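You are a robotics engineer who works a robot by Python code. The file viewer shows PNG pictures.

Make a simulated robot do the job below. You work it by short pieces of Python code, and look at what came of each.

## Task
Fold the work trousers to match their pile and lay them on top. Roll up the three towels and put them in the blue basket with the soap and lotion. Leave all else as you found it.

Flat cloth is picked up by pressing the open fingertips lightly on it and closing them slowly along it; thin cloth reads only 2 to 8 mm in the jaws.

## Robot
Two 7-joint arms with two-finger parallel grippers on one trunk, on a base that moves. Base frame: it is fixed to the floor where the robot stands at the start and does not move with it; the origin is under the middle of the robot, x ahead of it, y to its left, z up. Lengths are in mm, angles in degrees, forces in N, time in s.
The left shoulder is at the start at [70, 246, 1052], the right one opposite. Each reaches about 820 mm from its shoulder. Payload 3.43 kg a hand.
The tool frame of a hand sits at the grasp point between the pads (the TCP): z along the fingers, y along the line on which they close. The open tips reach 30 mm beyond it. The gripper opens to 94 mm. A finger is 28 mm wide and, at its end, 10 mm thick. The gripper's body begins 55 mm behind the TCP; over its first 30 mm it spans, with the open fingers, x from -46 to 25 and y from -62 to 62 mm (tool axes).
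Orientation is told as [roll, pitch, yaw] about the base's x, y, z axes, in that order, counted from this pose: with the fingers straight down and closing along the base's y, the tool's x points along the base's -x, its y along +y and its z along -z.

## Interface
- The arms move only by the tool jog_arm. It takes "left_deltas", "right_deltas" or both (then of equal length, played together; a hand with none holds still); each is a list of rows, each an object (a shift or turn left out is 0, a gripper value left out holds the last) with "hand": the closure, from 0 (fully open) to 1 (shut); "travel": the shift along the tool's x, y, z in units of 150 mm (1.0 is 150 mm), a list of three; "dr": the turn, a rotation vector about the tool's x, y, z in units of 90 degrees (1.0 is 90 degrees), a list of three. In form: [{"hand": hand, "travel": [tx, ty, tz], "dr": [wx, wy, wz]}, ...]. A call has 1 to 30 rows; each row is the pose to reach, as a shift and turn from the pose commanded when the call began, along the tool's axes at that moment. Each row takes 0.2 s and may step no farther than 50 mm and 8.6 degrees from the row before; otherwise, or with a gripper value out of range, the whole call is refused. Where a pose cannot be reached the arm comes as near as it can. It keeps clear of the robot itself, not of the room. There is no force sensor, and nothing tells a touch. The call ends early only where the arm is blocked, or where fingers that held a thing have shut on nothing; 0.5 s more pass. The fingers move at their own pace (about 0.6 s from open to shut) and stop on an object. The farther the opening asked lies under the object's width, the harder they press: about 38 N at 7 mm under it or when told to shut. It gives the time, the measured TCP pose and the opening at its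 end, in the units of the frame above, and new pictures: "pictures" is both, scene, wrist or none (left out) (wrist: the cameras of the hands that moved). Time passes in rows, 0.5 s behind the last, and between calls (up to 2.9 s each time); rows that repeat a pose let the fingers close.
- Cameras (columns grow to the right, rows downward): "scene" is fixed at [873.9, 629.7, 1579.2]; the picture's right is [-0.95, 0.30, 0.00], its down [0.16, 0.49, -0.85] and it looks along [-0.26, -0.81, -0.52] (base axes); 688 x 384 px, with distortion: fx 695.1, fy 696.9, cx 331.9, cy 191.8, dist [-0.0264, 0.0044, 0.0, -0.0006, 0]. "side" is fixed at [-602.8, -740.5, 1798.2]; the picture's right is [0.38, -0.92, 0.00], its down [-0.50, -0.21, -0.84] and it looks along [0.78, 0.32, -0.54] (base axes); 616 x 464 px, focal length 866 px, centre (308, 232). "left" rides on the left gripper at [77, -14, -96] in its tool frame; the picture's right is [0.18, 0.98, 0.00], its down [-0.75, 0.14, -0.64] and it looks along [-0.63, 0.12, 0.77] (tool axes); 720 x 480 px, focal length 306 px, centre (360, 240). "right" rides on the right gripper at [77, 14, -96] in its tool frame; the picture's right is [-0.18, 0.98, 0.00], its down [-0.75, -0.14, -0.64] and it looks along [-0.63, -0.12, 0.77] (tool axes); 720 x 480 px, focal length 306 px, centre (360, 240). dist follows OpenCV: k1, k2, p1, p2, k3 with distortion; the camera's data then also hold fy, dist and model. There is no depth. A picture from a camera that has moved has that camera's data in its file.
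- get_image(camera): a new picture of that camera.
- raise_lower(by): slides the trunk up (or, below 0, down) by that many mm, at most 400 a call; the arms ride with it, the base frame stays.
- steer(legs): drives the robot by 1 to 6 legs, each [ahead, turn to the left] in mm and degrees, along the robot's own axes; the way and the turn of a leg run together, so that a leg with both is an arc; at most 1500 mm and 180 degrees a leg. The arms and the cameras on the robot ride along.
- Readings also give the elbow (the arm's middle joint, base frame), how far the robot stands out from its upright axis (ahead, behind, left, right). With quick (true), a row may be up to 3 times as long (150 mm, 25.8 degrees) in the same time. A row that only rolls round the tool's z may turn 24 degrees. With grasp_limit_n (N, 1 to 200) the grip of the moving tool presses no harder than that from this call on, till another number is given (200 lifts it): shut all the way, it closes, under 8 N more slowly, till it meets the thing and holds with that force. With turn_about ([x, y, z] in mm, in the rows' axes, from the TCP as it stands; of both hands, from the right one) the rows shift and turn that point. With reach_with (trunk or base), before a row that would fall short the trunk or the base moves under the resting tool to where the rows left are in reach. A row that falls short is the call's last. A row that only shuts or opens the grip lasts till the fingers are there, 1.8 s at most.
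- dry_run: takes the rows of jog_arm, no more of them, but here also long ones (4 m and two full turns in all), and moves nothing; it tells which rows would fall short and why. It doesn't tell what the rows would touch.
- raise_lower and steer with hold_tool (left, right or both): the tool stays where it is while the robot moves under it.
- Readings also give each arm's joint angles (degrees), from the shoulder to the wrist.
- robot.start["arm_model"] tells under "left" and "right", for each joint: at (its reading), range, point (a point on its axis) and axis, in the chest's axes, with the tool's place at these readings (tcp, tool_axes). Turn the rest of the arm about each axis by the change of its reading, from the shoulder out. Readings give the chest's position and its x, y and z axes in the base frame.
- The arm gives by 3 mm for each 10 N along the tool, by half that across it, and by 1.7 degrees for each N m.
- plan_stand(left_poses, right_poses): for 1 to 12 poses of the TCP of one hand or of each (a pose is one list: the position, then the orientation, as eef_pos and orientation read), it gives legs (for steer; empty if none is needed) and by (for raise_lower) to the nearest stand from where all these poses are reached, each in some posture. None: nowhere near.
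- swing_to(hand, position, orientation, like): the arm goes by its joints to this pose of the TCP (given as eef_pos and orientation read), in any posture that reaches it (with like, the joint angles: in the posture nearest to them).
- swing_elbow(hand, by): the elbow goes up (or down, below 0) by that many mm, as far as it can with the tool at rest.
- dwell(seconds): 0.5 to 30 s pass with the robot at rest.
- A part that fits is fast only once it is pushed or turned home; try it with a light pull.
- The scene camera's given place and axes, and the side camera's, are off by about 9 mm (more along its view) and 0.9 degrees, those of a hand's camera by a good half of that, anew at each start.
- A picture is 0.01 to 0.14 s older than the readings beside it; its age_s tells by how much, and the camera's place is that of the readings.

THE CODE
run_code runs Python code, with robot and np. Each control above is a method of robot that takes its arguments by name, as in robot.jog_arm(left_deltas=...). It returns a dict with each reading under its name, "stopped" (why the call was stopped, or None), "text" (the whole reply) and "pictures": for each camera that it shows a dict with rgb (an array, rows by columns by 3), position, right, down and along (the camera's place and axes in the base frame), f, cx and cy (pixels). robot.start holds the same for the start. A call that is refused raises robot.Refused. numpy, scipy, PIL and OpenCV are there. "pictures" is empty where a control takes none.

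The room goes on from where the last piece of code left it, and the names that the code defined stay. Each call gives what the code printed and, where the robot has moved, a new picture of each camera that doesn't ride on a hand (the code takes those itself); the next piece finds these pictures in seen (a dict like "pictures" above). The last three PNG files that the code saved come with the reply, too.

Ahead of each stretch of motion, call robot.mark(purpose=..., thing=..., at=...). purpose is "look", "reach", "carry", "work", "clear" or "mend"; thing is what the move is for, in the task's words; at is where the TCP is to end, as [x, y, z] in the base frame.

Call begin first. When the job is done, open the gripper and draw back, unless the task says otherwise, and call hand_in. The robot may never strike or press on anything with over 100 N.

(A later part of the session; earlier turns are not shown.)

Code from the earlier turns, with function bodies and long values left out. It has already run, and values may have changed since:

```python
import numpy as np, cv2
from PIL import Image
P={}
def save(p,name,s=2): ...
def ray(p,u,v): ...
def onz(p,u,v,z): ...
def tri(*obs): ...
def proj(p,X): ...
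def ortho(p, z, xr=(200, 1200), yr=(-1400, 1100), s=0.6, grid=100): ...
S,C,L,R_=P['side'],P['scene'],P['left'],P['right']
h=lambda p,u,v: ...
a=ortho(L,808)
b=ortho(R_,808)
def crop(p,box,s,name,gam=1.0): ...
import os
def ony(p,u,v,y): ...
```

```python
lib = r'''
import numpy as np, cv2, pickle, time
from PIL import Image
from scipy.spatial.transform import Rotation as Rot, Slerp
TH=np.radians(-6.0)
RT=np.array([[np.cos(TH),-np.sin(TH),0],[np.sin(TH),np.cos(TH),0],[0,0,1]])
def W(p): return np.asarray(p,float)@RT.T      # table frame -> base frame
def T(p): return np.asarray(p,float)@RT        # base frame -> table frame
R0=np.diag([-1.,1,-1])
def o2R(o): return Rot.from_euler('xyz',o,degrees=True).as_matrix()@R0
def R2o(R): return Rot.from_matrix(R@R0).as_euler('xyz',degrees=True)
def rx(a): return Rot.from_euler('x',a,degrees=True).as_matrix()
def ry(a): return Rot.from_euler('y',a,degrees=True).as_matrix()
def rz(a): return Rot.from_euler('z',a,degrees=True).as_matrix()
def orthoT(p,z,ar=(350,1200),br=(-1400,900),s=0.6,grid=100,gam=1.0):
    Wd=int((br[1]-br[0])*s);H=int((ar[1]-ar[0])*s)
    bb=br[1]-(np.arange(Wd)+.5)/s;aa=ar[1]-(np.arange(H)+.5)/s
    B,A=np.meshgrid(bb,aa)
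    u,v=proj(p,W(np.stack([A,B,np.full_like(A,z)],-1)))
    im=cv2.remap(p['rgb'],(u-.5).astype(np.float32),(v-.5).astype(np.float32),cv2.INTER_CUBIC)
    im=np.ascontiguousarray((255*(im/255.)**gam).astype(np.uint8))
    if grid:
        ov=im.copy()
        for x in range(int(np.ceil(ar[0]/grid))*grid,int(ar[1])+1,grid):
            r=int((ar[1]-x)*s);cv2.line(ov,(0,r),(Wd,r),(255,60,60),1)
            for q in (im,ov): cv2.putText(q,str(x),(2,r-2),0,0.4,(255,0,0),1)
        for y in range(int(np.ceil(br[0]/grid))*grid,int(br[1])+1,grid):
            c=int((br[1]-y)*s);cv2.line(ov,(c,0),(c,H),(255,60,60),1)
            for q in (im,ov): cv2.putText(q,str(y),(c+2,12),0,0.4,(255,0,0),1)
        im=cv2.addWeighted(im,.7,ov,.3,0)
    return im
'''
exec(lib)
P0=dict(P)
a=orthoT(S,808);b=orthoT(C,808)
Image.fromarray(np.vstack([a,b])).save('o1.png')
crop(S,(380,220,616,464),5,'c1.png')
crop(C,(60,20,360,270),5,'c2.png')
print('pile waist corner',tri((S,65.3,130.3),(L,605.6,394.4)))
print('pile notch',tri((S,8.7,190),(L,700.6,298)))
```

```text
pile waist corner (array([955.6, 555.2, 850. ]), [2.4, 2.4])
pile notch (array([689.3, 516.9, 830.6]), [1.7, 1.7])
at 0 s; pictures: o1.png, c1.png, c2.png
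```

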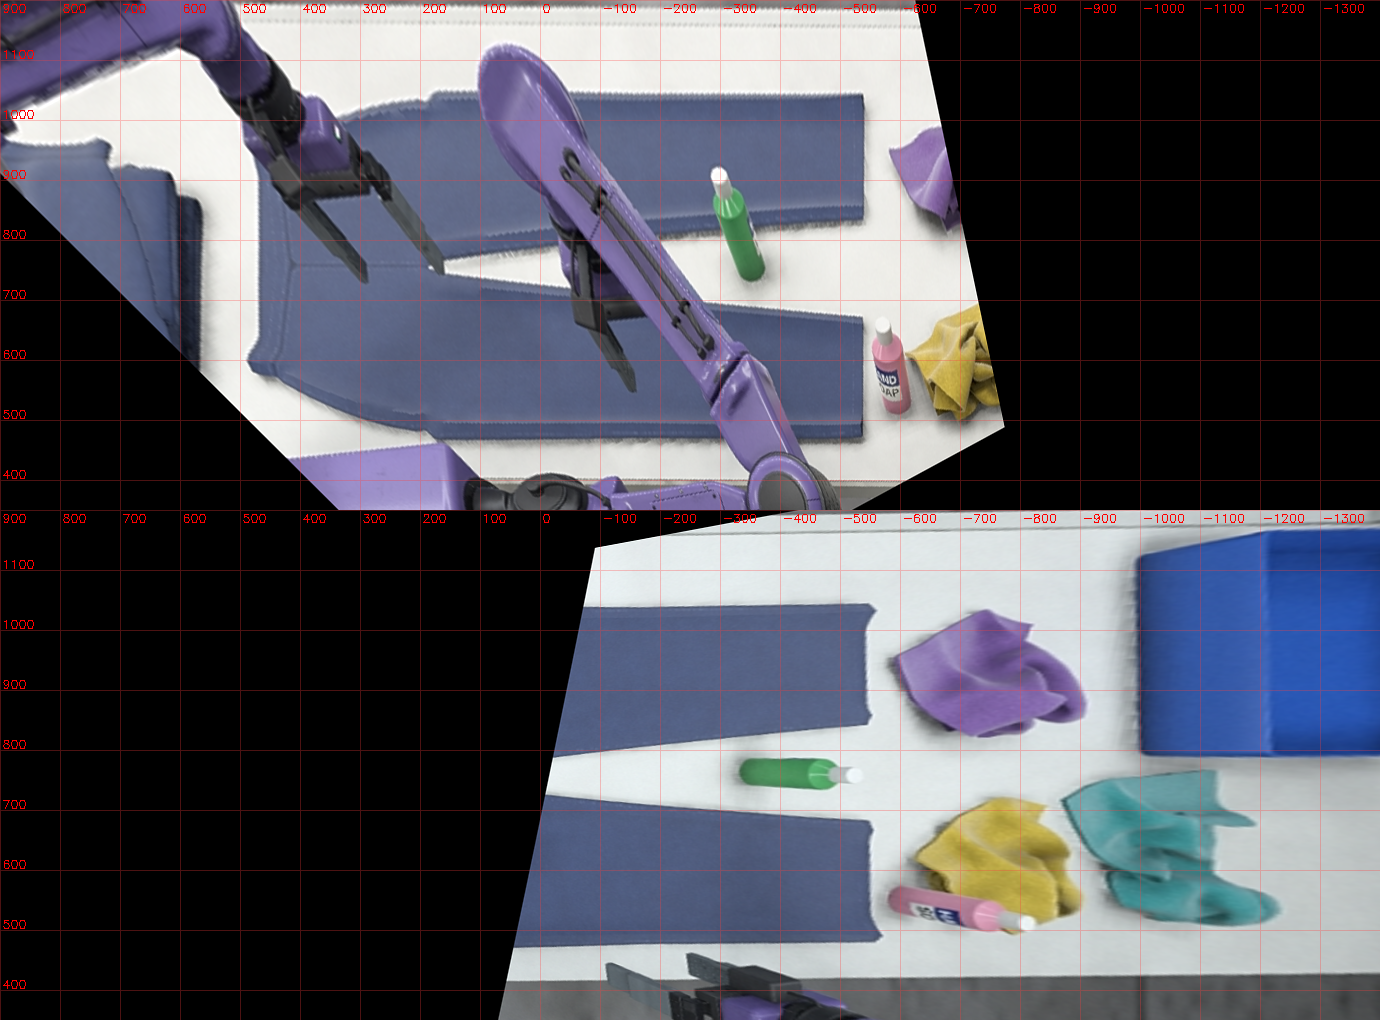

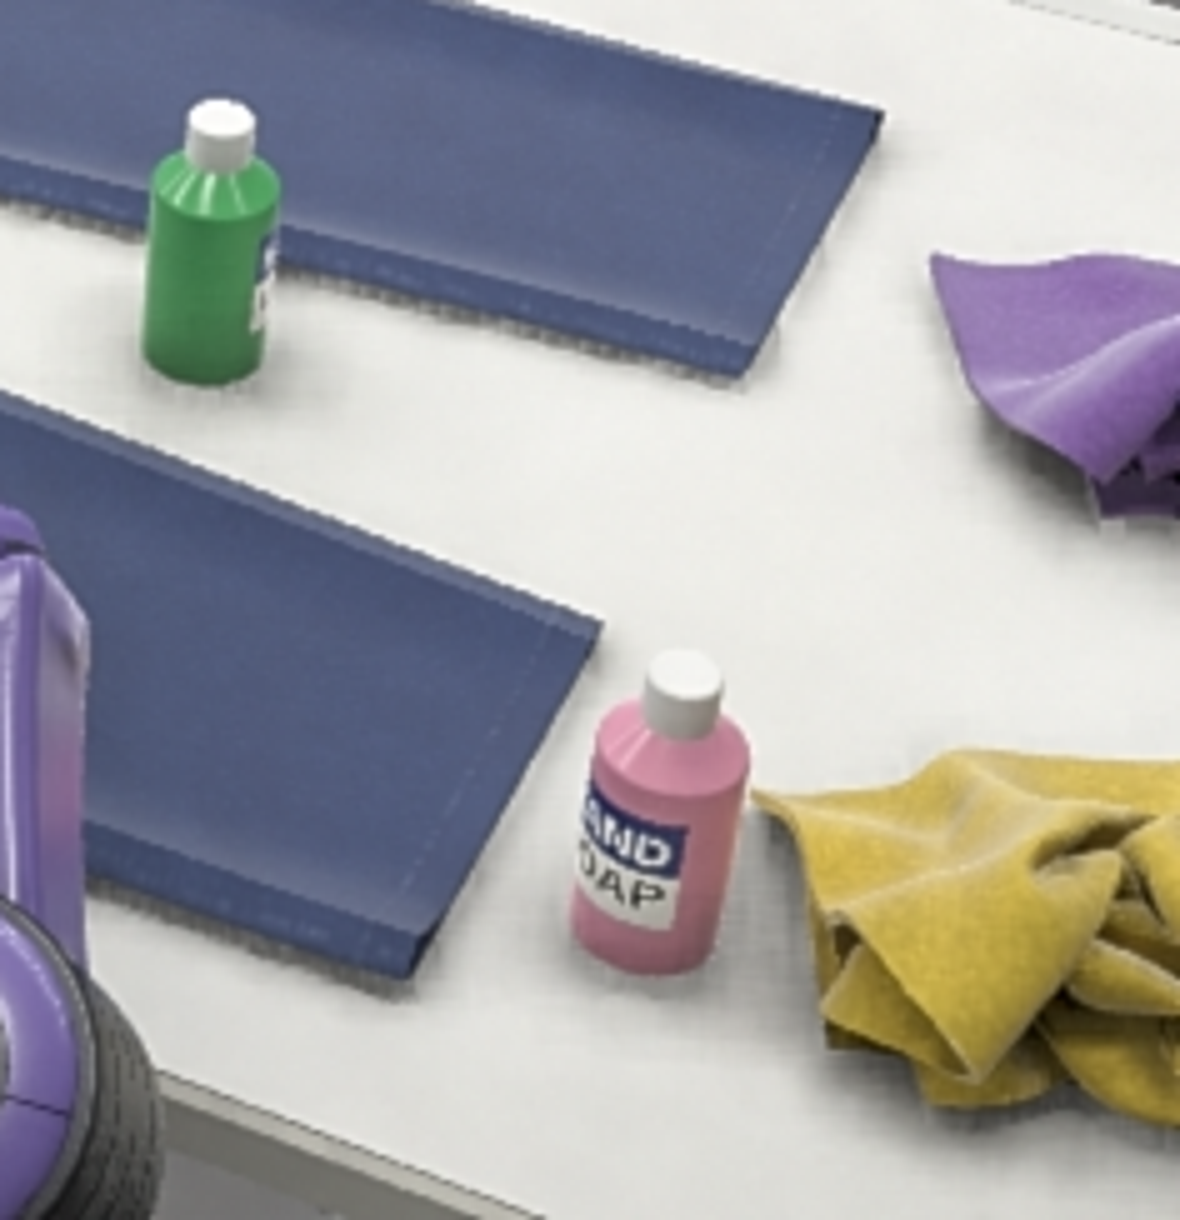

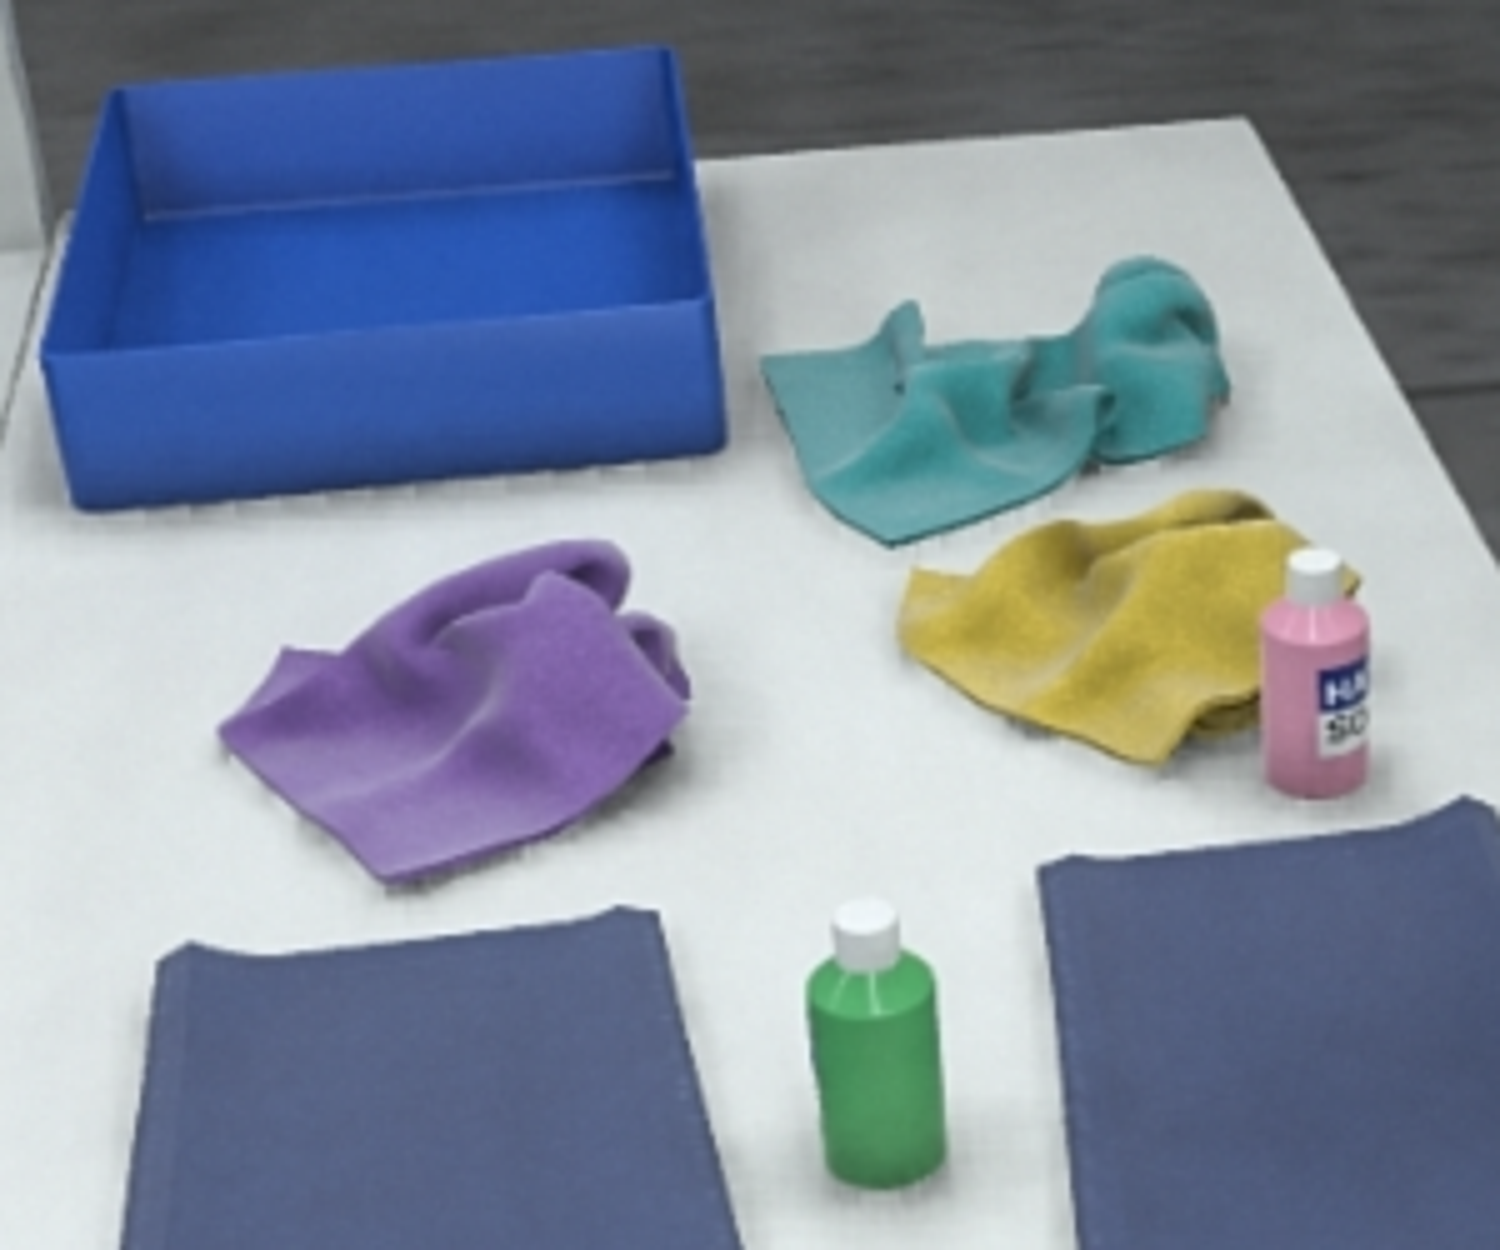

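```python
lib2 = r'''
AM=robot.start['arm_model']
def fk(h,q,full=False):
    m=AM[h];R=np.eye(3);t=np.zeros(3);ax=[];pt=[]
    for i in range(7):
        a=np.array(m['axis'][i]);a=a/np.linalg.norm(a);p=np.array(m['point'][i])
        ax.append(R@a);pt.append(R@p+t)
        th=np.radians(q[i]-m['at'][i]);K=np.array([[0,-a[2],a[1]],[a[2],0,-a[0]],[-a[1],a[0],0]])
        Ri=np.eye(3)+np.sin(th)*K+(1-np.cos(th))*K@K
        t=t+R@(p-Ri@p);R=R@Ri
    P_=R@np.array(m['tcp'])+t;Rt=R@np.array(m['tool_axes']).T
    return (P_,Rt,np.array(ax),np.array(pt)) if full else (P_,Rt)
def ik(h,p,R,q0,it=60,mid=0.02):
    rg=np.array(AM[h]['range']);q=np.array(q0,float);c=rg.mean(1);w=(rg[:,1]-rg[:,0])/2
    for k in range(it):
        P_,Rt,ax,pt=fk(h,q,True)
        e=np.r_[(p-P_)/200,Rot.from_matrix(R@Rt.T).as_rotvec()]
        if np.linalg.norm(e)<1e-3 and k>3: break
        J=np.vstack([np.cross(ax,P_-pt).T/200,ax.T]);free=np.ones(7)
        for _ in range(3):
            Jf=J*free;Ji=Jf.T@np.linalg.inv(Jf@Jf.T+1e-3*np.eye(6))
            dq=Ji@e+(np.eye(7)-Ji@Jf)@(-mid*((q-c)/w)**5*5*free)
            qn=q+np.degrees(dq);bad=((qn<rg[:,0])&(q<=rg[:,0]+.01))|((qn>rg[:,1])&(q>=rg[:,1]-.01))
            if not (bad&(free>0)).any(): break
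            free[bad]=0
        dq=np.degrees(dq);dq*=min(1,15/max(1e-9,abs(dq).max()))
        q=np.clip(q+dq,rg[:,0],rg[:,1])
    P_,Rt,ax,pt=fk(h,q,True)
    return q,np.linalg.norm(p-P_),np.degrees(Rot.from_matrix(R@Rt.T).magnitude()),pt
def to_chest(stand,p,R):
    # stand=(a,b,heading in table frame,chest z); p,R in table frame
    Q=rz(stand[2]);return Q.T@(np.array(p,float)-np.array([stand[0],stand[1],stand[3]])),Q.T@R
def simpath(h,stand,poses,q0,verbose=True,step=40):
    q=np.array(q0,float);p0,Rc=fk(h,q);ok=True
    for p,R in poses:
        pc,Rn=to_chest(stand,p,R);rv=Rot.from_matrix(Rn@Rc.T).as_rotvec()
        n=int(max(np.linalg.norm(pc-p0)/step,np.degrees(np.linalg.norm(rv))/8))+1;we=0
        for i in range(1,n+1):
            q,ep,er,pt=ik(h,p0+(pc-p0)*i/n,Rot.from_rotvec(rv*i/n).as_matrix()@Rc,q,it=25);we=max(we,ep+3*er)
        p0,Rc=pc,Rn
        if we>3: ok=False
        if verbose: print(h,np.round(p),'worst',round(we,1),'end',round(ep,1),round(er,1),q.round(0),'elbow',(rz(stand[2])@pt[3]+[stand[0],stand[1],stand[3]]).round(0))
    return ok,q
def HR(yaw=0,fwd=0,side=0):
    # hand frame (table axes): yaw about z; fwd = fingers lean ahead of the hand (about the closing axis); side = fingers lean to the hand's left
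    return rz(yaw)@ry(-fwd)@rx(side)@R0
ST={'last':robot.start};CMD={};LOG=[]
def sync(r=None,hands=('left','right')):
    r=r or ST['last'];ST['last']=r
    for h in hands:
        g=CMD[h][2] if h in CMD else 0.0
        CMD[h]=[T(r[h+'_eef_pos']),RT.T@o2R(r[h+'_orientation']),g]
def stand_now():
    r=ST['last'];c=T(r['chest position']);ax=np.array(r['chest axes'])[0]
    return (c[0],c[1],np.degrees(np.arctan2(ax[1],ax[0])-TH),c[2])
def qnow(h): return np.array(ST['last'][h+'_joint angles'])
def tell(r=None):
    r=r or ST['last']
    print('t',r['clock'],'stopped',r['stopped'],'stand',np.round(stand_now(),1))
    for h in('left','right'):
        p=T(r[h+'_eef_pos']);R=RT.T@o2R(r[h+'_orientation'])
        print(' ',h,p.round(1),'err',(p-CMD[h][0]).round(1),round(np.degrees(Rot.from_matrix(R@CMD[h][1].T).magnitude()),1),'z',R[:,2].round(2),'y',R[:,1].round(2),'gap',r[h+'_finger_gap'],'q',np.round(r[h+'_joint angles']).astype(int).tolist(),'el',T(r[h+'_elbow']).round(0))
def G(gap): return float(np.clip(1-gap/94.,0,1))
def plan(segs,start=None):
    # segs: list of dict(left=(p,R,gap),right=(...),v=mm per row,w=deg per row,n=min rows); None keeps a value
    cur={h:[np.array(x) if not np.isscalar(x) else x for x in (start or CMD)[h]] for h in('left','right')};rows=[];used=set()
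    for s in segs:
        tg={};n=s.get('n',1)
        for h in('left','right'):
            t=s.get(h);c=cur[h]
            if t is None: tg[h]=list(c);continue
            used.add(h);t=list(t)+[None]*(3-len(t))
            tg[h]=[c[0] if t[0] is None else np.array(t[0],float),c[1] if t[1] is None else t[1],c[2] if t[2] is None else G(t[2])]
            rv=Rot.from_matrix(c[1].T@tg[h][1]).as_rotvec()
            n=max(n,int(np.ceil(np.linalg.norm(tg[h][0]-c[0])/s.get('v',45)-1e-6)),int(np.ceil(np.degrees(np.linalg.norm(rv))/s.get('w',8.2)-1e-6)))
        for i in range(1,n+1):
            f=i/n;row={}
            for h in('left','right'):
                c=cur[h];t=tg[h];rv=Rot.from_matrix(c[1].T@t[1]).as_rotvec()
                row[h]=[c[0]+(t[0]-c[0])*f,c[1]@Rot.from_rotvec(rv*f).as_matrix(),c[2]+(t[2]-c[2])*f]
            rows.append(row)
        cur=tg
    return rows,[h for h in('left','right') if h in used]
def deltas(rows,h):
    p0,Rc,_=CMD[h]
    return [{'hand':round(float(np.clip(r[h][2],0,1)),4),'travel':(Rc.T@(r[h][0]-p0)/150).round(5).tolist(),'dr':(np.degrees(Rot.from_matrix(Rc.T@r[h][1]).as_rotvec())/90).round(5).tolist()} for r in rows]
def dry(segs):
    rows,hs=plan([dict(s,v=1e4,w=60,n=1) for s in segs])
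    r=robot.dry_run(**{h+'_deltas':deltas(rows,h) for h in hs});print(r['text']);return r
def play(rows,hs,pictures=None,quiet=False,**kw):
    k=int(np.ceil(len(rows)/30));m=int(np.ceil(len(rows)/k))
    for i in range(0,len(rows),m):
        part=rows[i:i+m];a={h+'_deltas':deltas(part,h) for h in hs}
        if pictures and i+m>=len(rows): a['pictures']=pictures
        r=robot.jog_arm(**a,**kw);ST['last']=r
        for h in hs: CMD[h]=list(part[-1][h])
        if r['stopped']:
            print('STOPPED:',r['text']);sync(r,hs);tell(r);raise RuntimeError('stopped')
    if not quiet: tell(r)
    return r
def go(segs,**kw):
    rows,hs=plan(segs);return play(rows,hs,**kw)
def mark(purpose,thing,at): robot.mark(purpose=purpose,thing=thing,at=[round(float(x),1) for x in W(at)])
def snap(*cams):
    out={}
    for c in cams or('scene','side','left','right'):
        r=robot.get_image(camera=c);out[c]=r['pictures'][c]
    LOG.append((dict((k,v) for k,v in ST['last'].items() if k not in('pictures','arm_model')),out));return out
def drive(legs,**kw):
    r=robot.steer(legs=legs,**kw);sync(r);tell(r);return r
def lift(by,**kw):
    r=robot.raise_lower(by=by,**kw);sync(r);tell(r);return r
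'''
exec(lib2);sync();tell()
LOG.append((dict((k,v) for k,v in robot.start.items() if k not in('pictures','arm_model')),P0))
open('/workdir/lib.py','w').write(lib+lib2)
for st in [(300,-60,5,1052),(320,-60,8,1052)]:
    print(st)
    simpath('right',st,[((760,-350,1000),HR(0)),((900,-480,950),HR(45,10)),((1015,-490,828),HR(90,0)@np.eye(3))],qnow('right'))
    simpath('right',st,[((760,-350,1000),HR(0)),((900,-480,950),HR(-45,10)),((1015,-490,828),HR(-90,20)),((750,-490,1050),HR(-90,10)),((480,-490,850),HR(-90,0))],qnow('right'))
    simpath('left',st,[((760,350,1000),HR(45)),((900,430,828),HR(90,0)),((750,430,1000),HR(90,0)),((600,430,850),HR(90,0))],qnow('left'))
```

```text
t 0.0 stopped None stand [ 1.0000e-01 -2.0000e-01  6.0000e+00  1.0524e+03]
  left [ 513.3   40.5 1017.2] err [0. 0. 0.] 0.0 z [ 0.  0. -1.] y [-0.1   0.99  0.  ] gap 94.1 q [143, -6, 40, 73, 6, -89, 68] el [ 239.  224. 1267.]
  right [ 341.8 -337.5 1040.8] err [0. 0. 0.] 0.0 z [ 0.  0. -1.] y [-0.1   0.99  0.  ] gap 94.1 q [78, 98, 137, 130, 0, -153, 103] el [ 110. -527. 1078.]
(300, -60, 5, 1052)
right [ 760 -350 1000] worst 0.1 end 0.0 0.0 [  94.   73.  109.  113.  -24. -143.  103.] elbow [ 525. -557. 1070.]
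right [ 900 -480  950] worst 0.0 end 0.0 0.0 [  92.   67.  102.   74.  -49. -116.    7.] elbow [ 552. -542. 1063.]
right [1015 -490  828] worst 27.7 end 26.3 0.4 [  86.   25.   90.    5.  -55. -104.  -72.] elbow [ 673. -369. 1035.]
right [ 760 -350 1000] worst 0.1 end 0.0 0.0 [  94.   73.  109.  113.  -24. -143.  103.] elbow [ 525. -557. 1070.]
right [ 900 -480  950] worst 0.0 end 0.0 0.0 [ 101.   66.   89.   80.  -57. -117.  102.] elbow [ 556. -537. 1080.]
right [1015 -490  828] worst 13.8 end 12.5 0.4 [ 88.  27.  74.  20. -65. -99. 120.] elbow [ 670. -380. 1037.]
right [ 750 -490 1050] worst 0.1 end 0.1 0.0 [ 170.   77.   33.  104.  -23. -146.  172.] elbow [ 454. -573. 1128.]
right [ 480 -490  850] worst 60.2 end 31.5 4.7 [ 77. 147.  92. 144. -55. -97. 119.] elbow [ 187. -500. 1105.]
left [ 760  350 1000] worst 0.0 end 0.0 0.0 [160.  43.  16.  96. -20. -92.  83.] elbow [ 432.  392. 1246.]
left [900 430 828] worst 0.0 end 0.0 0.0 [109.  29.  21.  43.  -8. -82. 101.] elbow [ 590.  343. 1112.]
left [ 750  430 1000] worst 0.0 end 0.0 0.0 [163.  39.   0.  89. -13. -88. 111.] elbow [ 425.  382. 1259.]
left [600 430 850] worst 0.0 end 0.0 0.0 [167.  22. -34. 124.  -9. -39.  73.] elbow [ 418.  324. 1302.]
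(320, -60, 8, 1052)
right [ 760 -350 1000] worst 0.1 end 0.0 0.0 [  90.   81.  114.  119.  -20. -144.  106.] elbow [ 533. -563. 1064.]
right [ 900 -480  950] worst 0.0 end 0.0 0.0 [  92.   77.  101.   83.  -47. -116.    9.] elbow [ 554. -554. 1061.]
right [1015 -490  828] worst 0.1 end 0.0 0.0 [  86.   38.   90.   21.  -56. -105.  -65.] elbow [ 689. -412. 1037.]
right [ 760 -350 1000] worst 0.1 end 0.0 0.0 [  90.   81.  114.  119.  -20. -144.  106.] elbow [ 533. -563. 1064.]
right [ 900 -480  950] worst 0.0 end 0.0 0.0 [  98.   75.   93.   89.  -56. -120.  106.] elbow [ 561. -550. 1069.]
right [1015 -490  828] worst 0.0 end 0.0 0.0 [  91.   41.   75.   39.  -67. -101.  129.] elbow [ 682. -428. 1049.]
right [ 750 -490 1050] worst 52.7 end 38.9 4.6 [ 170.   80.   33.  102.  -20. -152.  172.] elbow [ 498. -569. 1112.]
right [ 480 -490  850] worst 86.4 end 63.0 7.8 [  85.  147.   86.  144.  -58. -107.  123.] elbow [ 225. -506. 1072.]
left [ 760  350 1000] worst 0.0 end 0.0 0.0 [160.  41.  17.  98. -19. -90.  82.] elbow [ 432.  390. 1253.]
left [900 430 828] worst 0.0 end 0.0 0.0 [111.  27.  21.  48.  -9. -80. 101.] elbow [ 591.  348. 1122.]
left [ 750  430 1000] worst 0.0 end 0.0 0.0 [163.  37.   2.  91. -12. -87. 110.] elbow [ 426.  380. 1264.]
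left [600 430 850] worst 0.0 end 0.0 0.0 [168.  22. -32. 126. -11. -39.  74.] elbow [ 418.  327. 1303.]
at 0 s; pictures: none, as the robot has not moved
```

```python
from scipy.optimize import least_squares
def arcs_end(s,legs):
    a,b,hd=s[:3]
    for d,t in legs:
        tr=np.radians(t);c=d if abs(tr)<1e-6 else d*2*np.sin(tr/2)/tr
        a+=c*np.cos(np.radians(hd)+tr/2);b+=c*np.sin(np.radians(hd)+tr/2);hd+=t
    return np.array([a,b,hd])
def scurve(goal,s=None):
    s=s or stand_now()
    f=lambda x:arcs_end(s,[[x[0],x[1]],[x[0],x[2]]])-goal
    x=least_squares(f,[(goal[0]-s[0])/2,0,0]).x
    return [[round(x[0],1),round(x[1],1)],[round(x[0],1),round(x[2],1)]]
legs=scurve(np.array([295,-62,8]));print(legs)
mark('reach','lotion bottle between the trouser legs',(680,-385,1040))
r=drive(legs);print(r['text'])
P=snap()
save(P['right'],'r.png',1.5);save(P['left'],'l.png',1.5)
```

```text
[[np.float64(153.4), np.float64(-36.7)], [np.float64(153.4), np.float64(38.7)]]
t 4.4 stopped None stand [ 294.5  -62.8    7.9 1052.4]
  left [ 805.7   -5.1 1017.2] err [0. 0. 0.] 0.0 z [ 0.  0. -1.] y [-0.14  0.99  0.  ] gap 94.1 q [143, -6, 40, 73, 7, -89, 68] el [ 524.  169. 1267.]
  right [ 647.5 -388.6 1040.9] err [0. 0. 0.] 0.0 z [ 0.  0. -1.] y [-0.14  0.99  0.  ] gap 94.1 q [78, 98, 137, 130, 0, -154, 103] el [ 422. -586. 1078.]
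clock: 4.4
left_eef_pos: [800.8, -89.3, 1017.2]
left_orientation: [0.0, 0.0, 1.9]
left_finger_gap: 94.1
left_joint angles: [143.0, -5.9, 39.9, 73.0, 6.7, -89.3, 67.8]
left_elbow: [539.0, 113.0, 1267.0]
right_eef_pos: [603.3, -454.2, 1040.9]
right_orientation: [0.2, -0.1, 1.9]
right_finger_gap: 94.1
right_joint angles: [78.4, 98.0, 136.7, 130.0, 0.5, -153.5, 103.2]
right_elbow: [358.0, -627.0, 1078.0]
trunk travel left (down, up): [-632.0, 208.0]
robot x, y, heading: [287.3, -92.8, 1.7]
stands out: [570.0, 270.0, 310.0, 610.0]
chest position: [286.3, -93.2, 1052.4]
chest axes: [[0.9994, 0.034, -0.0006], [-0.034, 0.9994, 0.0], [0.0006, 0.0, 1.0]]
at 4 s; pictures: scene, side, r.png, l.png
```

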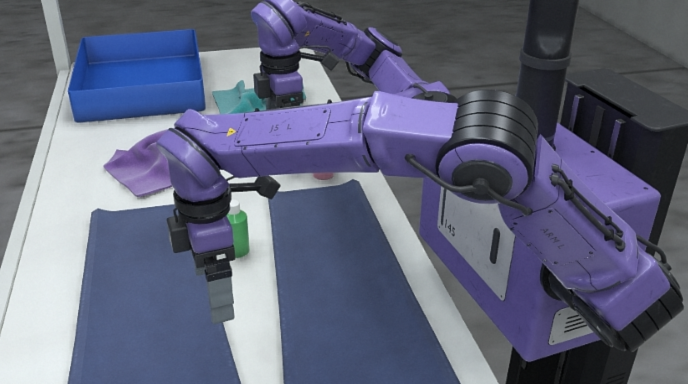

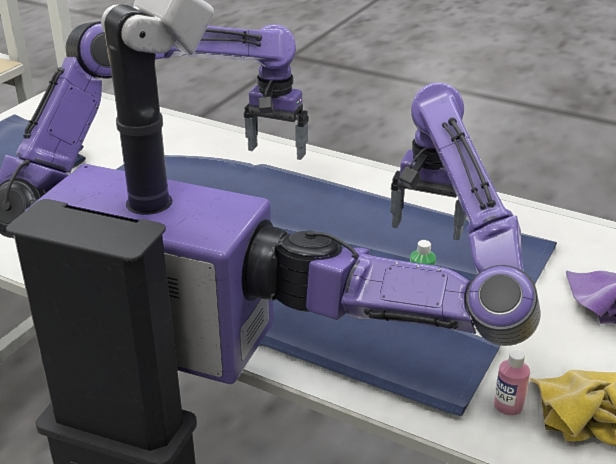

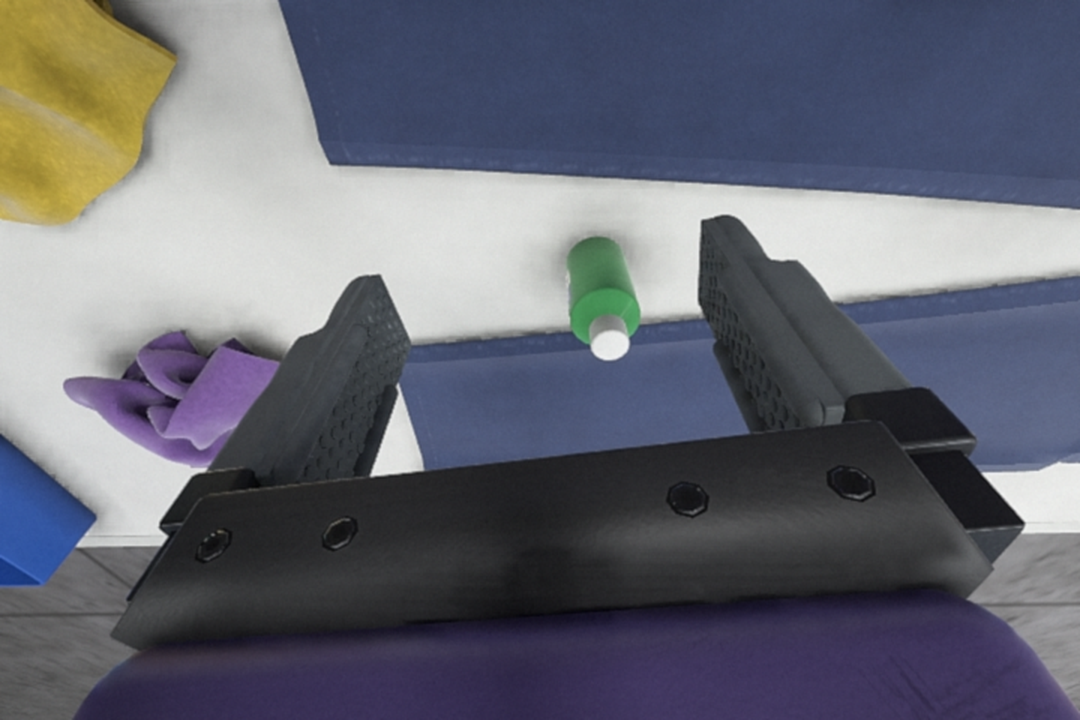

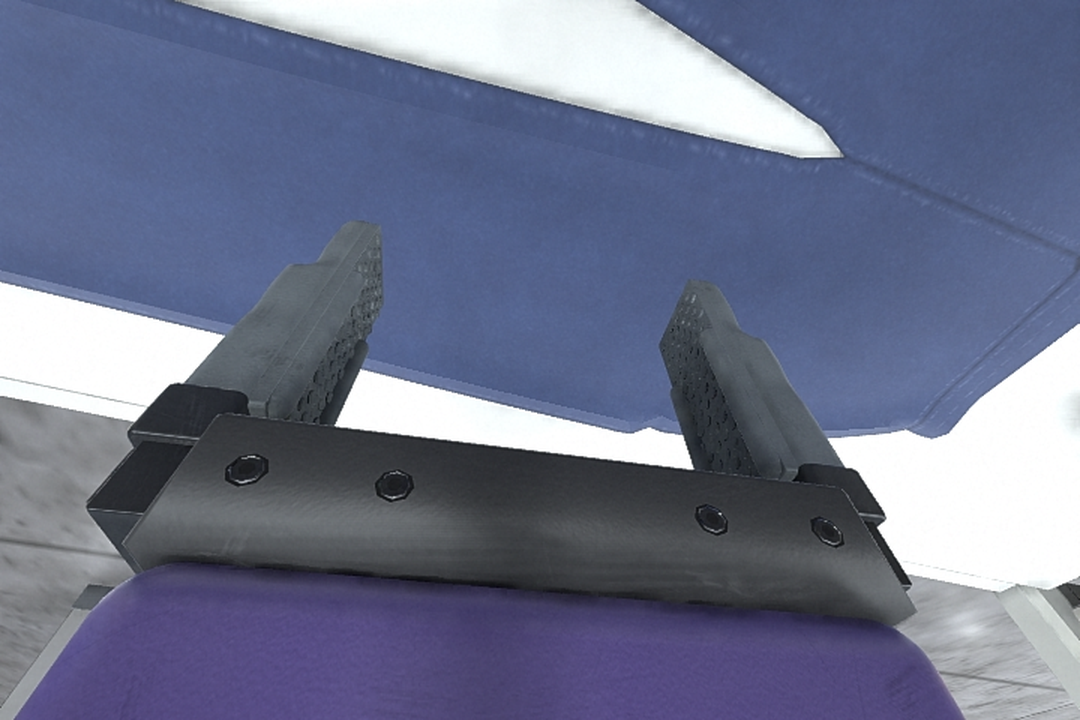

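```python
P1=P
S,C,L,R_=P['side'],P['scene'],P['left'],P['right']
def inrob(X):
    s=stand_now();return (rz(s[2]).T@(T(X)-[s[0],s[1],0])).round(0)
for nm,a,b in [('col top right-front',(S,165,229),(C,568,76)),('col top left-rear',(S,8,228),(C,700,122)),('col top left-front',(S,43,198),(C,657,132)),('chest FR bottom',(S,268,322),(C,422,230))]:
    X,e=tri(a,b);print(nm,inrob(X),e)
crop(S,(0,150,320,464),4,'c1.png',0.6)
crop(C,(400,40,688,384),4,'c2.png',0.6)
h=lambda p,u,v:(p,u/1.5,v/1.5)
print('crotch',tri(h(L,843,156),(P0['left'],405,285)))
print('cuff in',tri(h(R_,330,164),(P0['right'],255,299)))
print('cap',tri(h(R_,609,343),(S,424,243),(P0['scene'],233,203)))
```

```text
col top right-front [ -63. -104. 1182.] [8.0, 8.0]
col top left-rear [-138.   88. 1182.] [9.4, 9.4]
col top left-front [ -57.   93. 1182.] [6.6, 6.6]
chest FR bottom [ 128. -166.  901.] [11.0, 11.0]
crotch (array([769.5, 103.6, 801.4]), [0.2, 0.2])
cuff in (array([ 606.2, -607.8,  797.2]), [3.0, 3.0])
cap (array([ 717.2, -427.6,  911.3]), [7.8, 1.3, 7.2])
at 4 s; pictures: c1.png, c2.png
```

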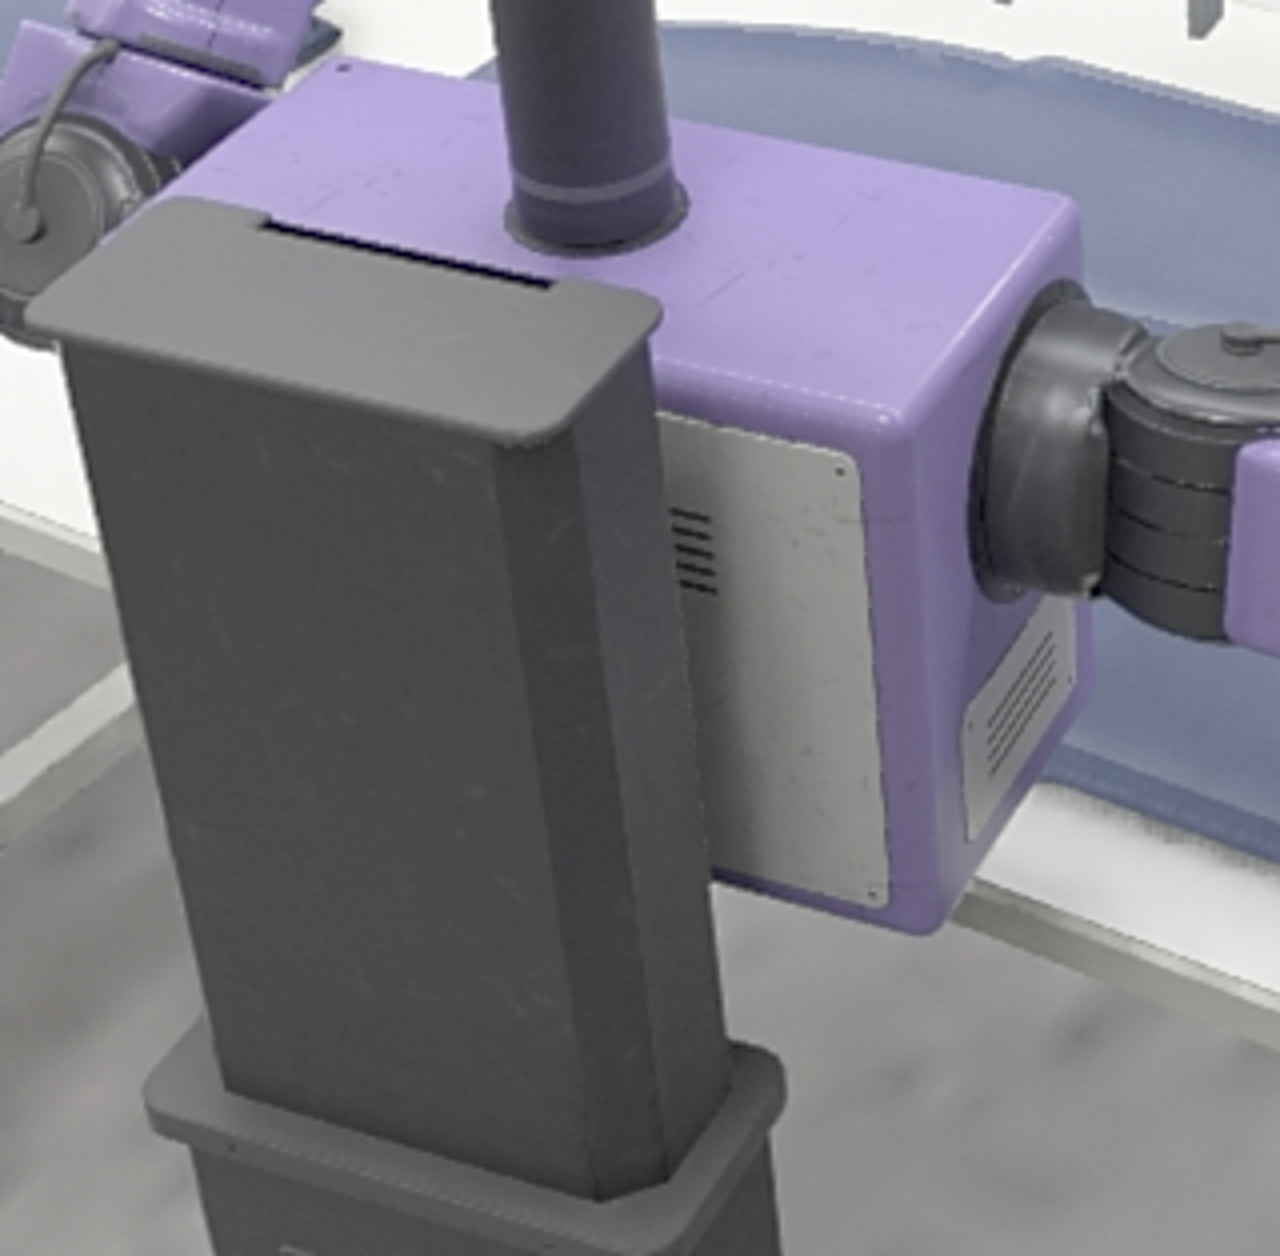

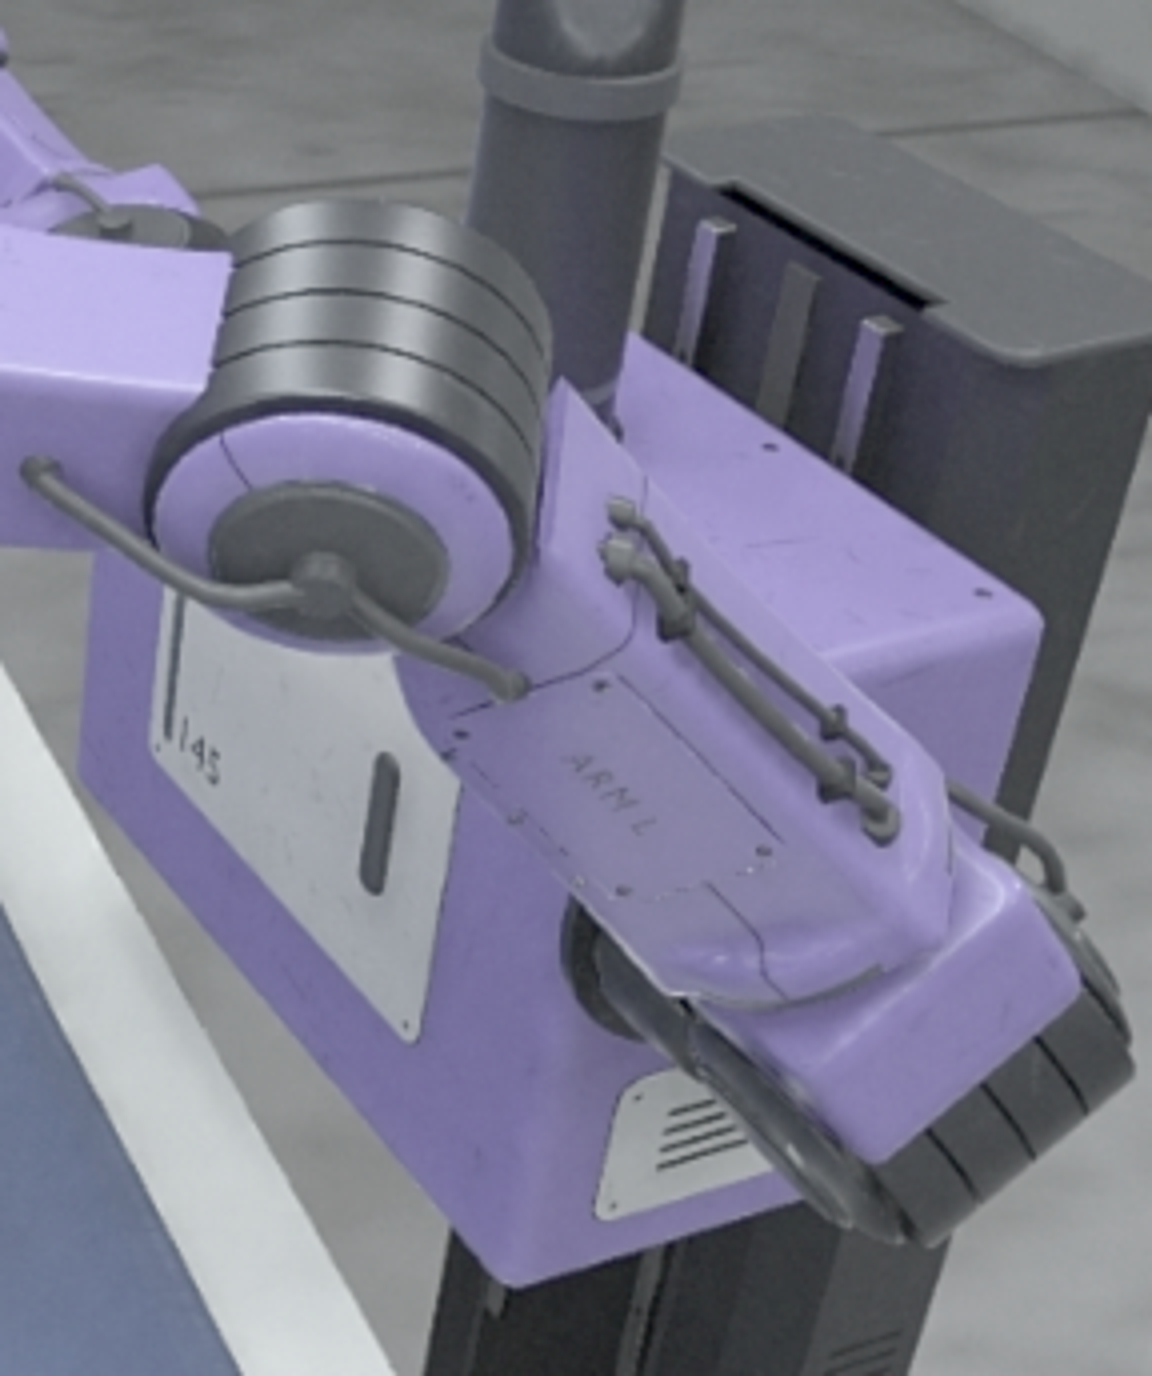

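```python
def toolpts(rd,h,pts):
    return np.array(rd[h+'_eef_pos'])+np.array(pts,float)@o2R(rd[h+'_orientation']).T
def tiles(items,name,half=20,s=7,cols=5):
    # items: (pic,u,v,label,marks)
    out=[]
    for p,u,v,lab,mk in items:
        u0,v0=int(round(u))-half,int(round(v))-half
        im=np.array(Image.fromarray((255*(p['rgb']/255.)**0.7).astype(np.uint8)).crop((u0,v0,u0+2*half,v0+2*half)).resize((2*half*s,2*half*s),Image.BICUBIC))
        for k in range(2*half+1):
            if (u0+k)%5==0: cv2.line(im,(k*s,0),(k*s,8 if (u0+k)%10 else 14),(255,0,0),1)
            if (u0+k)%10==0: cv2.putText(im,str(u0+k),(k*s-12,26),0,0.4,(255,0,0),1)
            if (v0+k)%5==0: cv2.line(im,(0,k*s),(8 if (v0+k)%10 else 14,k*s),(255,0,0),1)
            if (v0+k)%10==0: cv2.putText(im,str(v0+k),(15,k*s+4),0,0.4,(255,0,0),1)
        for (a,b) in mk: cv2.circle(im,(int((a-u0)*s),int((b-v0)*s)),2,(255,255,0),-1)
        cv2.putText(im,lab,(4,2*half*s-6),0,0.45,(0,200,0),1);out.append(im)
    while len(out)%cols: out.append(np.zeros_like(out[0]))
    Image.fromarray(np.vstack([np.hstack(out[i:i+cols]) for i in range(0,len(out),cols)])).save(name)
def tipbox(sg,g=47): return [(x,sg*y,30) for x in(-14,14) for y in(g,g+10)]
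items=[]
for k,(rd,PP) in enumerate(LOG):
    for c in('side','scene'):
        for h in('left','right'):
            for sg in(-1,1):
                u,v=proj(PP[c],toolpts(rd,h,tipbox(sg)));items.append((PP[c],u.mean(),v.mean(),f'{k} {c} {h} {sg}',list(zip(u,v))))
tiles(items,'t1.png',half=25,s=7,cols=4)
items=[];rd,PP=LOG[1]
for h in('left','right'):
    for sg in(-1,1):
        u,v=proj(PP[h],toolpts(rd,h,tipbox(sg)));items.append((PP[h],u.mean(),v.mean(),f'{h} {sg}',list(zip(u,v))))
tiles(items,'t2.png',half=45,s=6,cols=2)
```

```text
at 4 s; pictures: t1.png, t2.png
```

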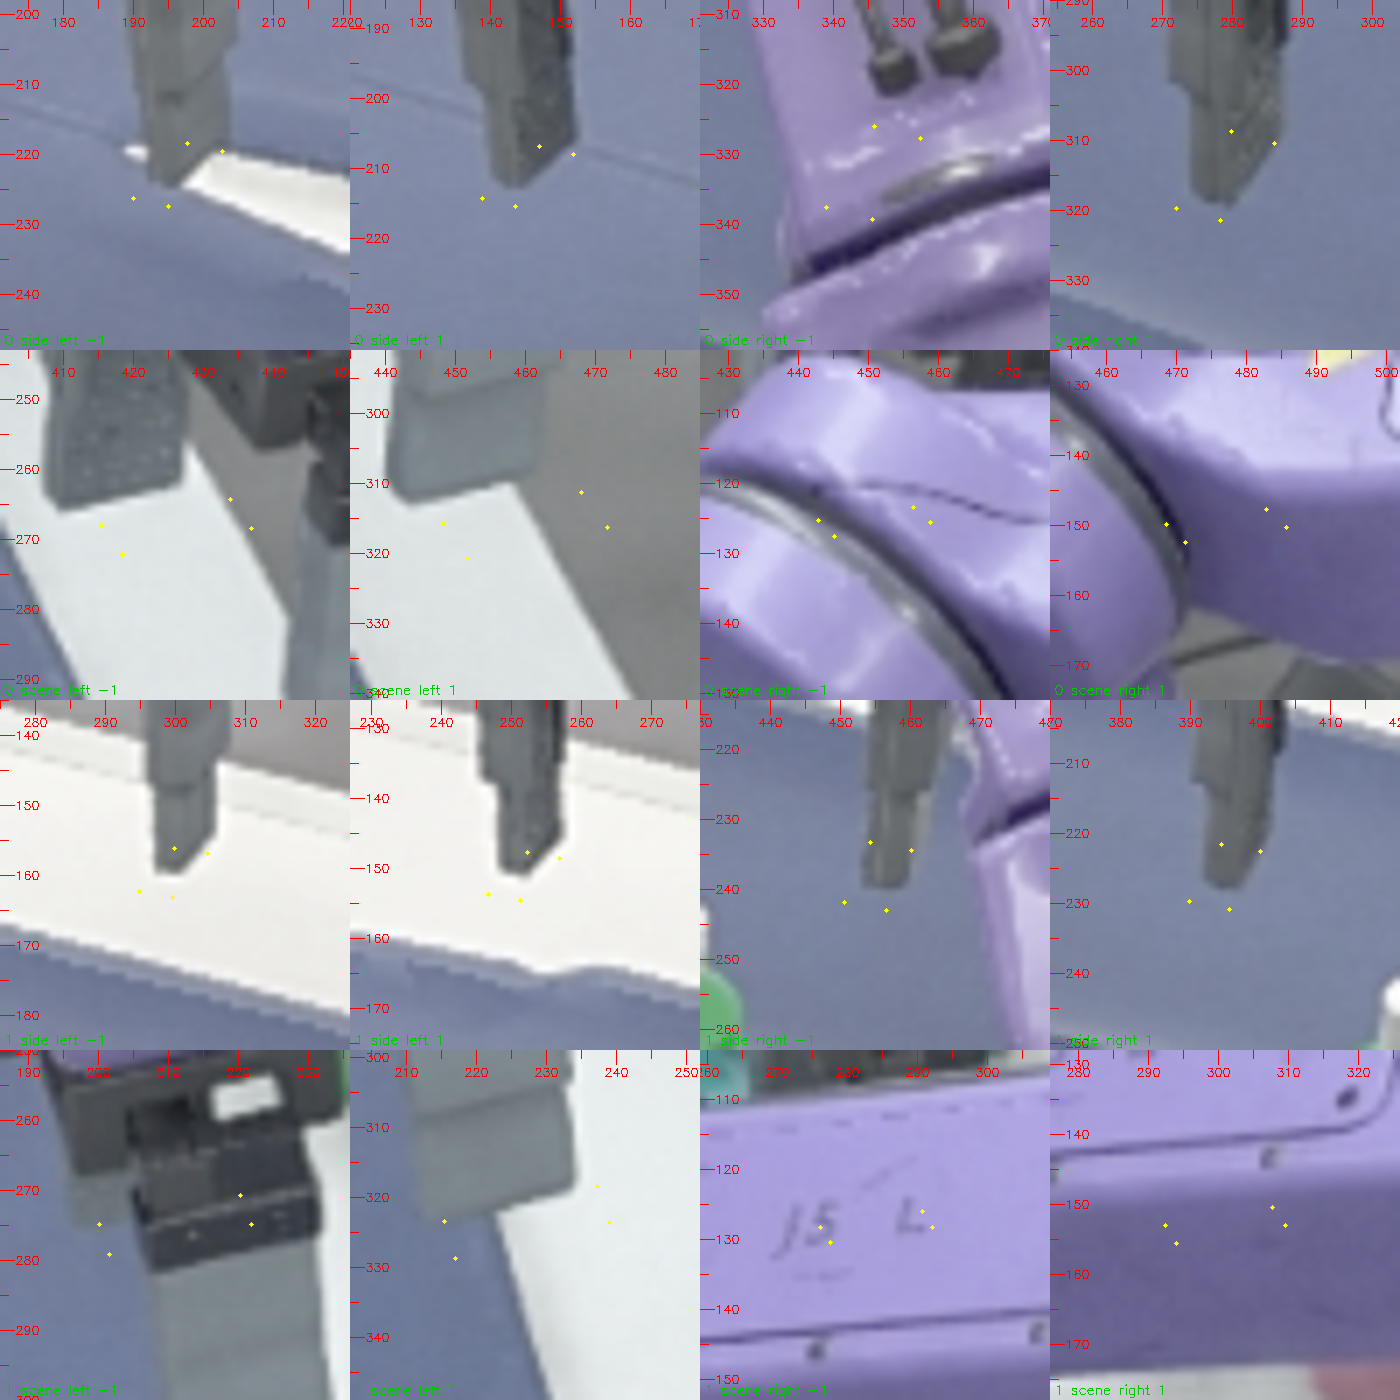

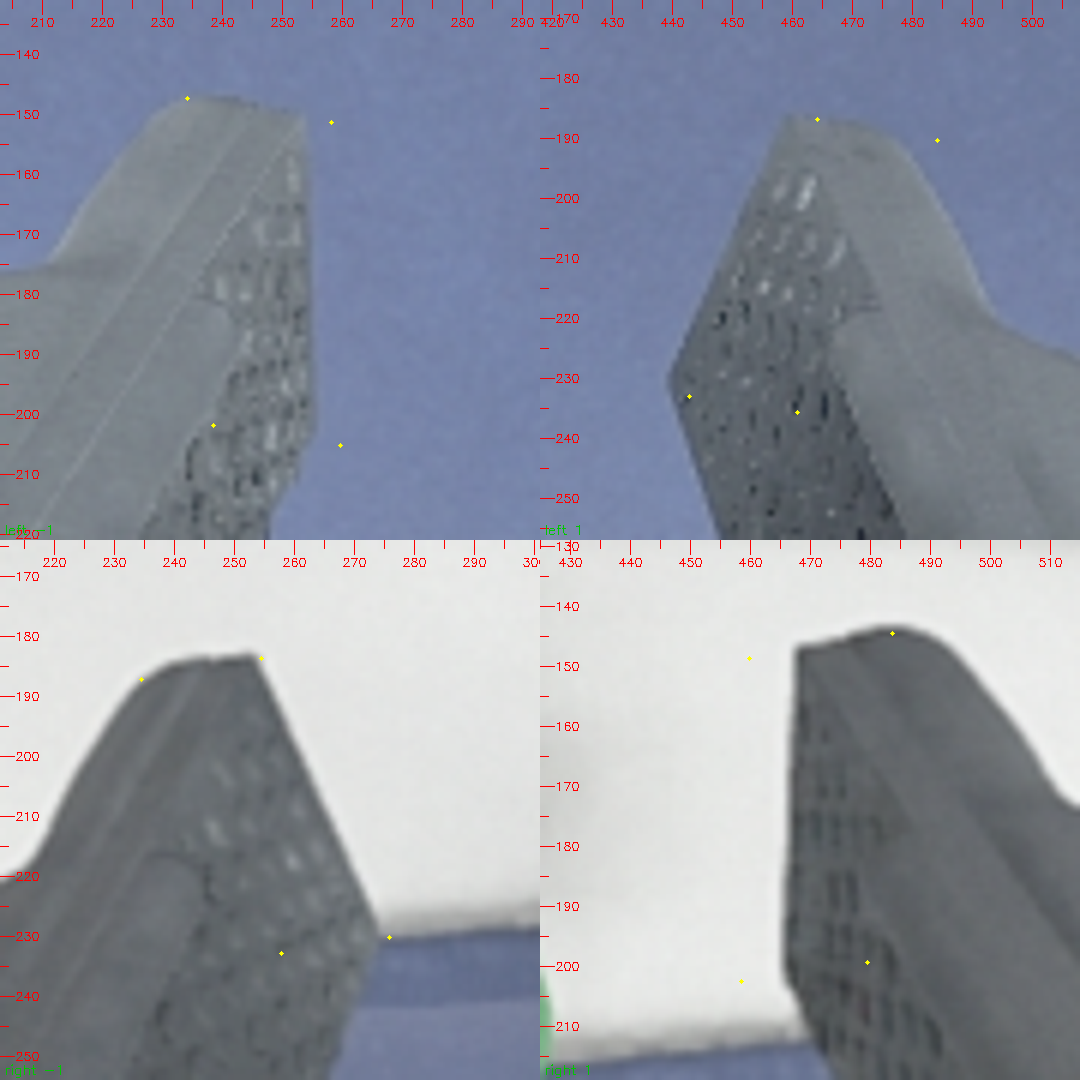

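```python
F={'gcap':(717,-428,911),'pcap':(480,-649,908),'crotch':(769,103,801),'cuffin':(608,-608,800),'farin':(777,-625,800),'nnotch':(496,133,805),'seam':(790,332,805),'cuffout':(415,-588,800)}
print(tri((P0['side'],530.4,379),(P0['scene'],292,173),(P1['right'],118,41.3)))
F['ycorner']=tri((P0['side'],530.4,379),(P0['scene'],292,173),(P1['right'],118,41.3))[0]
items=[]
for nm,X in F.items():
    for k,(rd,PP) in enumerate(LOG):
        for c in('side','scene','left','right'):
            if k==1 and c in('side','scene'): continue
            u,v=proj(PP[c],np.array(X,float));H_,W_=PP[c]['rgb'].shape[:2]
            if 0<u<W_ and 0<v<(H_ if c in('side','scene') else 320): items.append((PP[c],float(u),float(v),f'{nm} {k} {c}',[(float(u),float(v))]))
tiles(items[:20],'t1.png',half=20,s=7,cols=5);tiles(items[20:],'t2.png',half=20,s=7,cols=5)
```

```text
(array([ 542.3, -669.8,  810.2]), [1.8, 11.3, 9.7])
at 4 s; pictures: t1.png, t2.png
```

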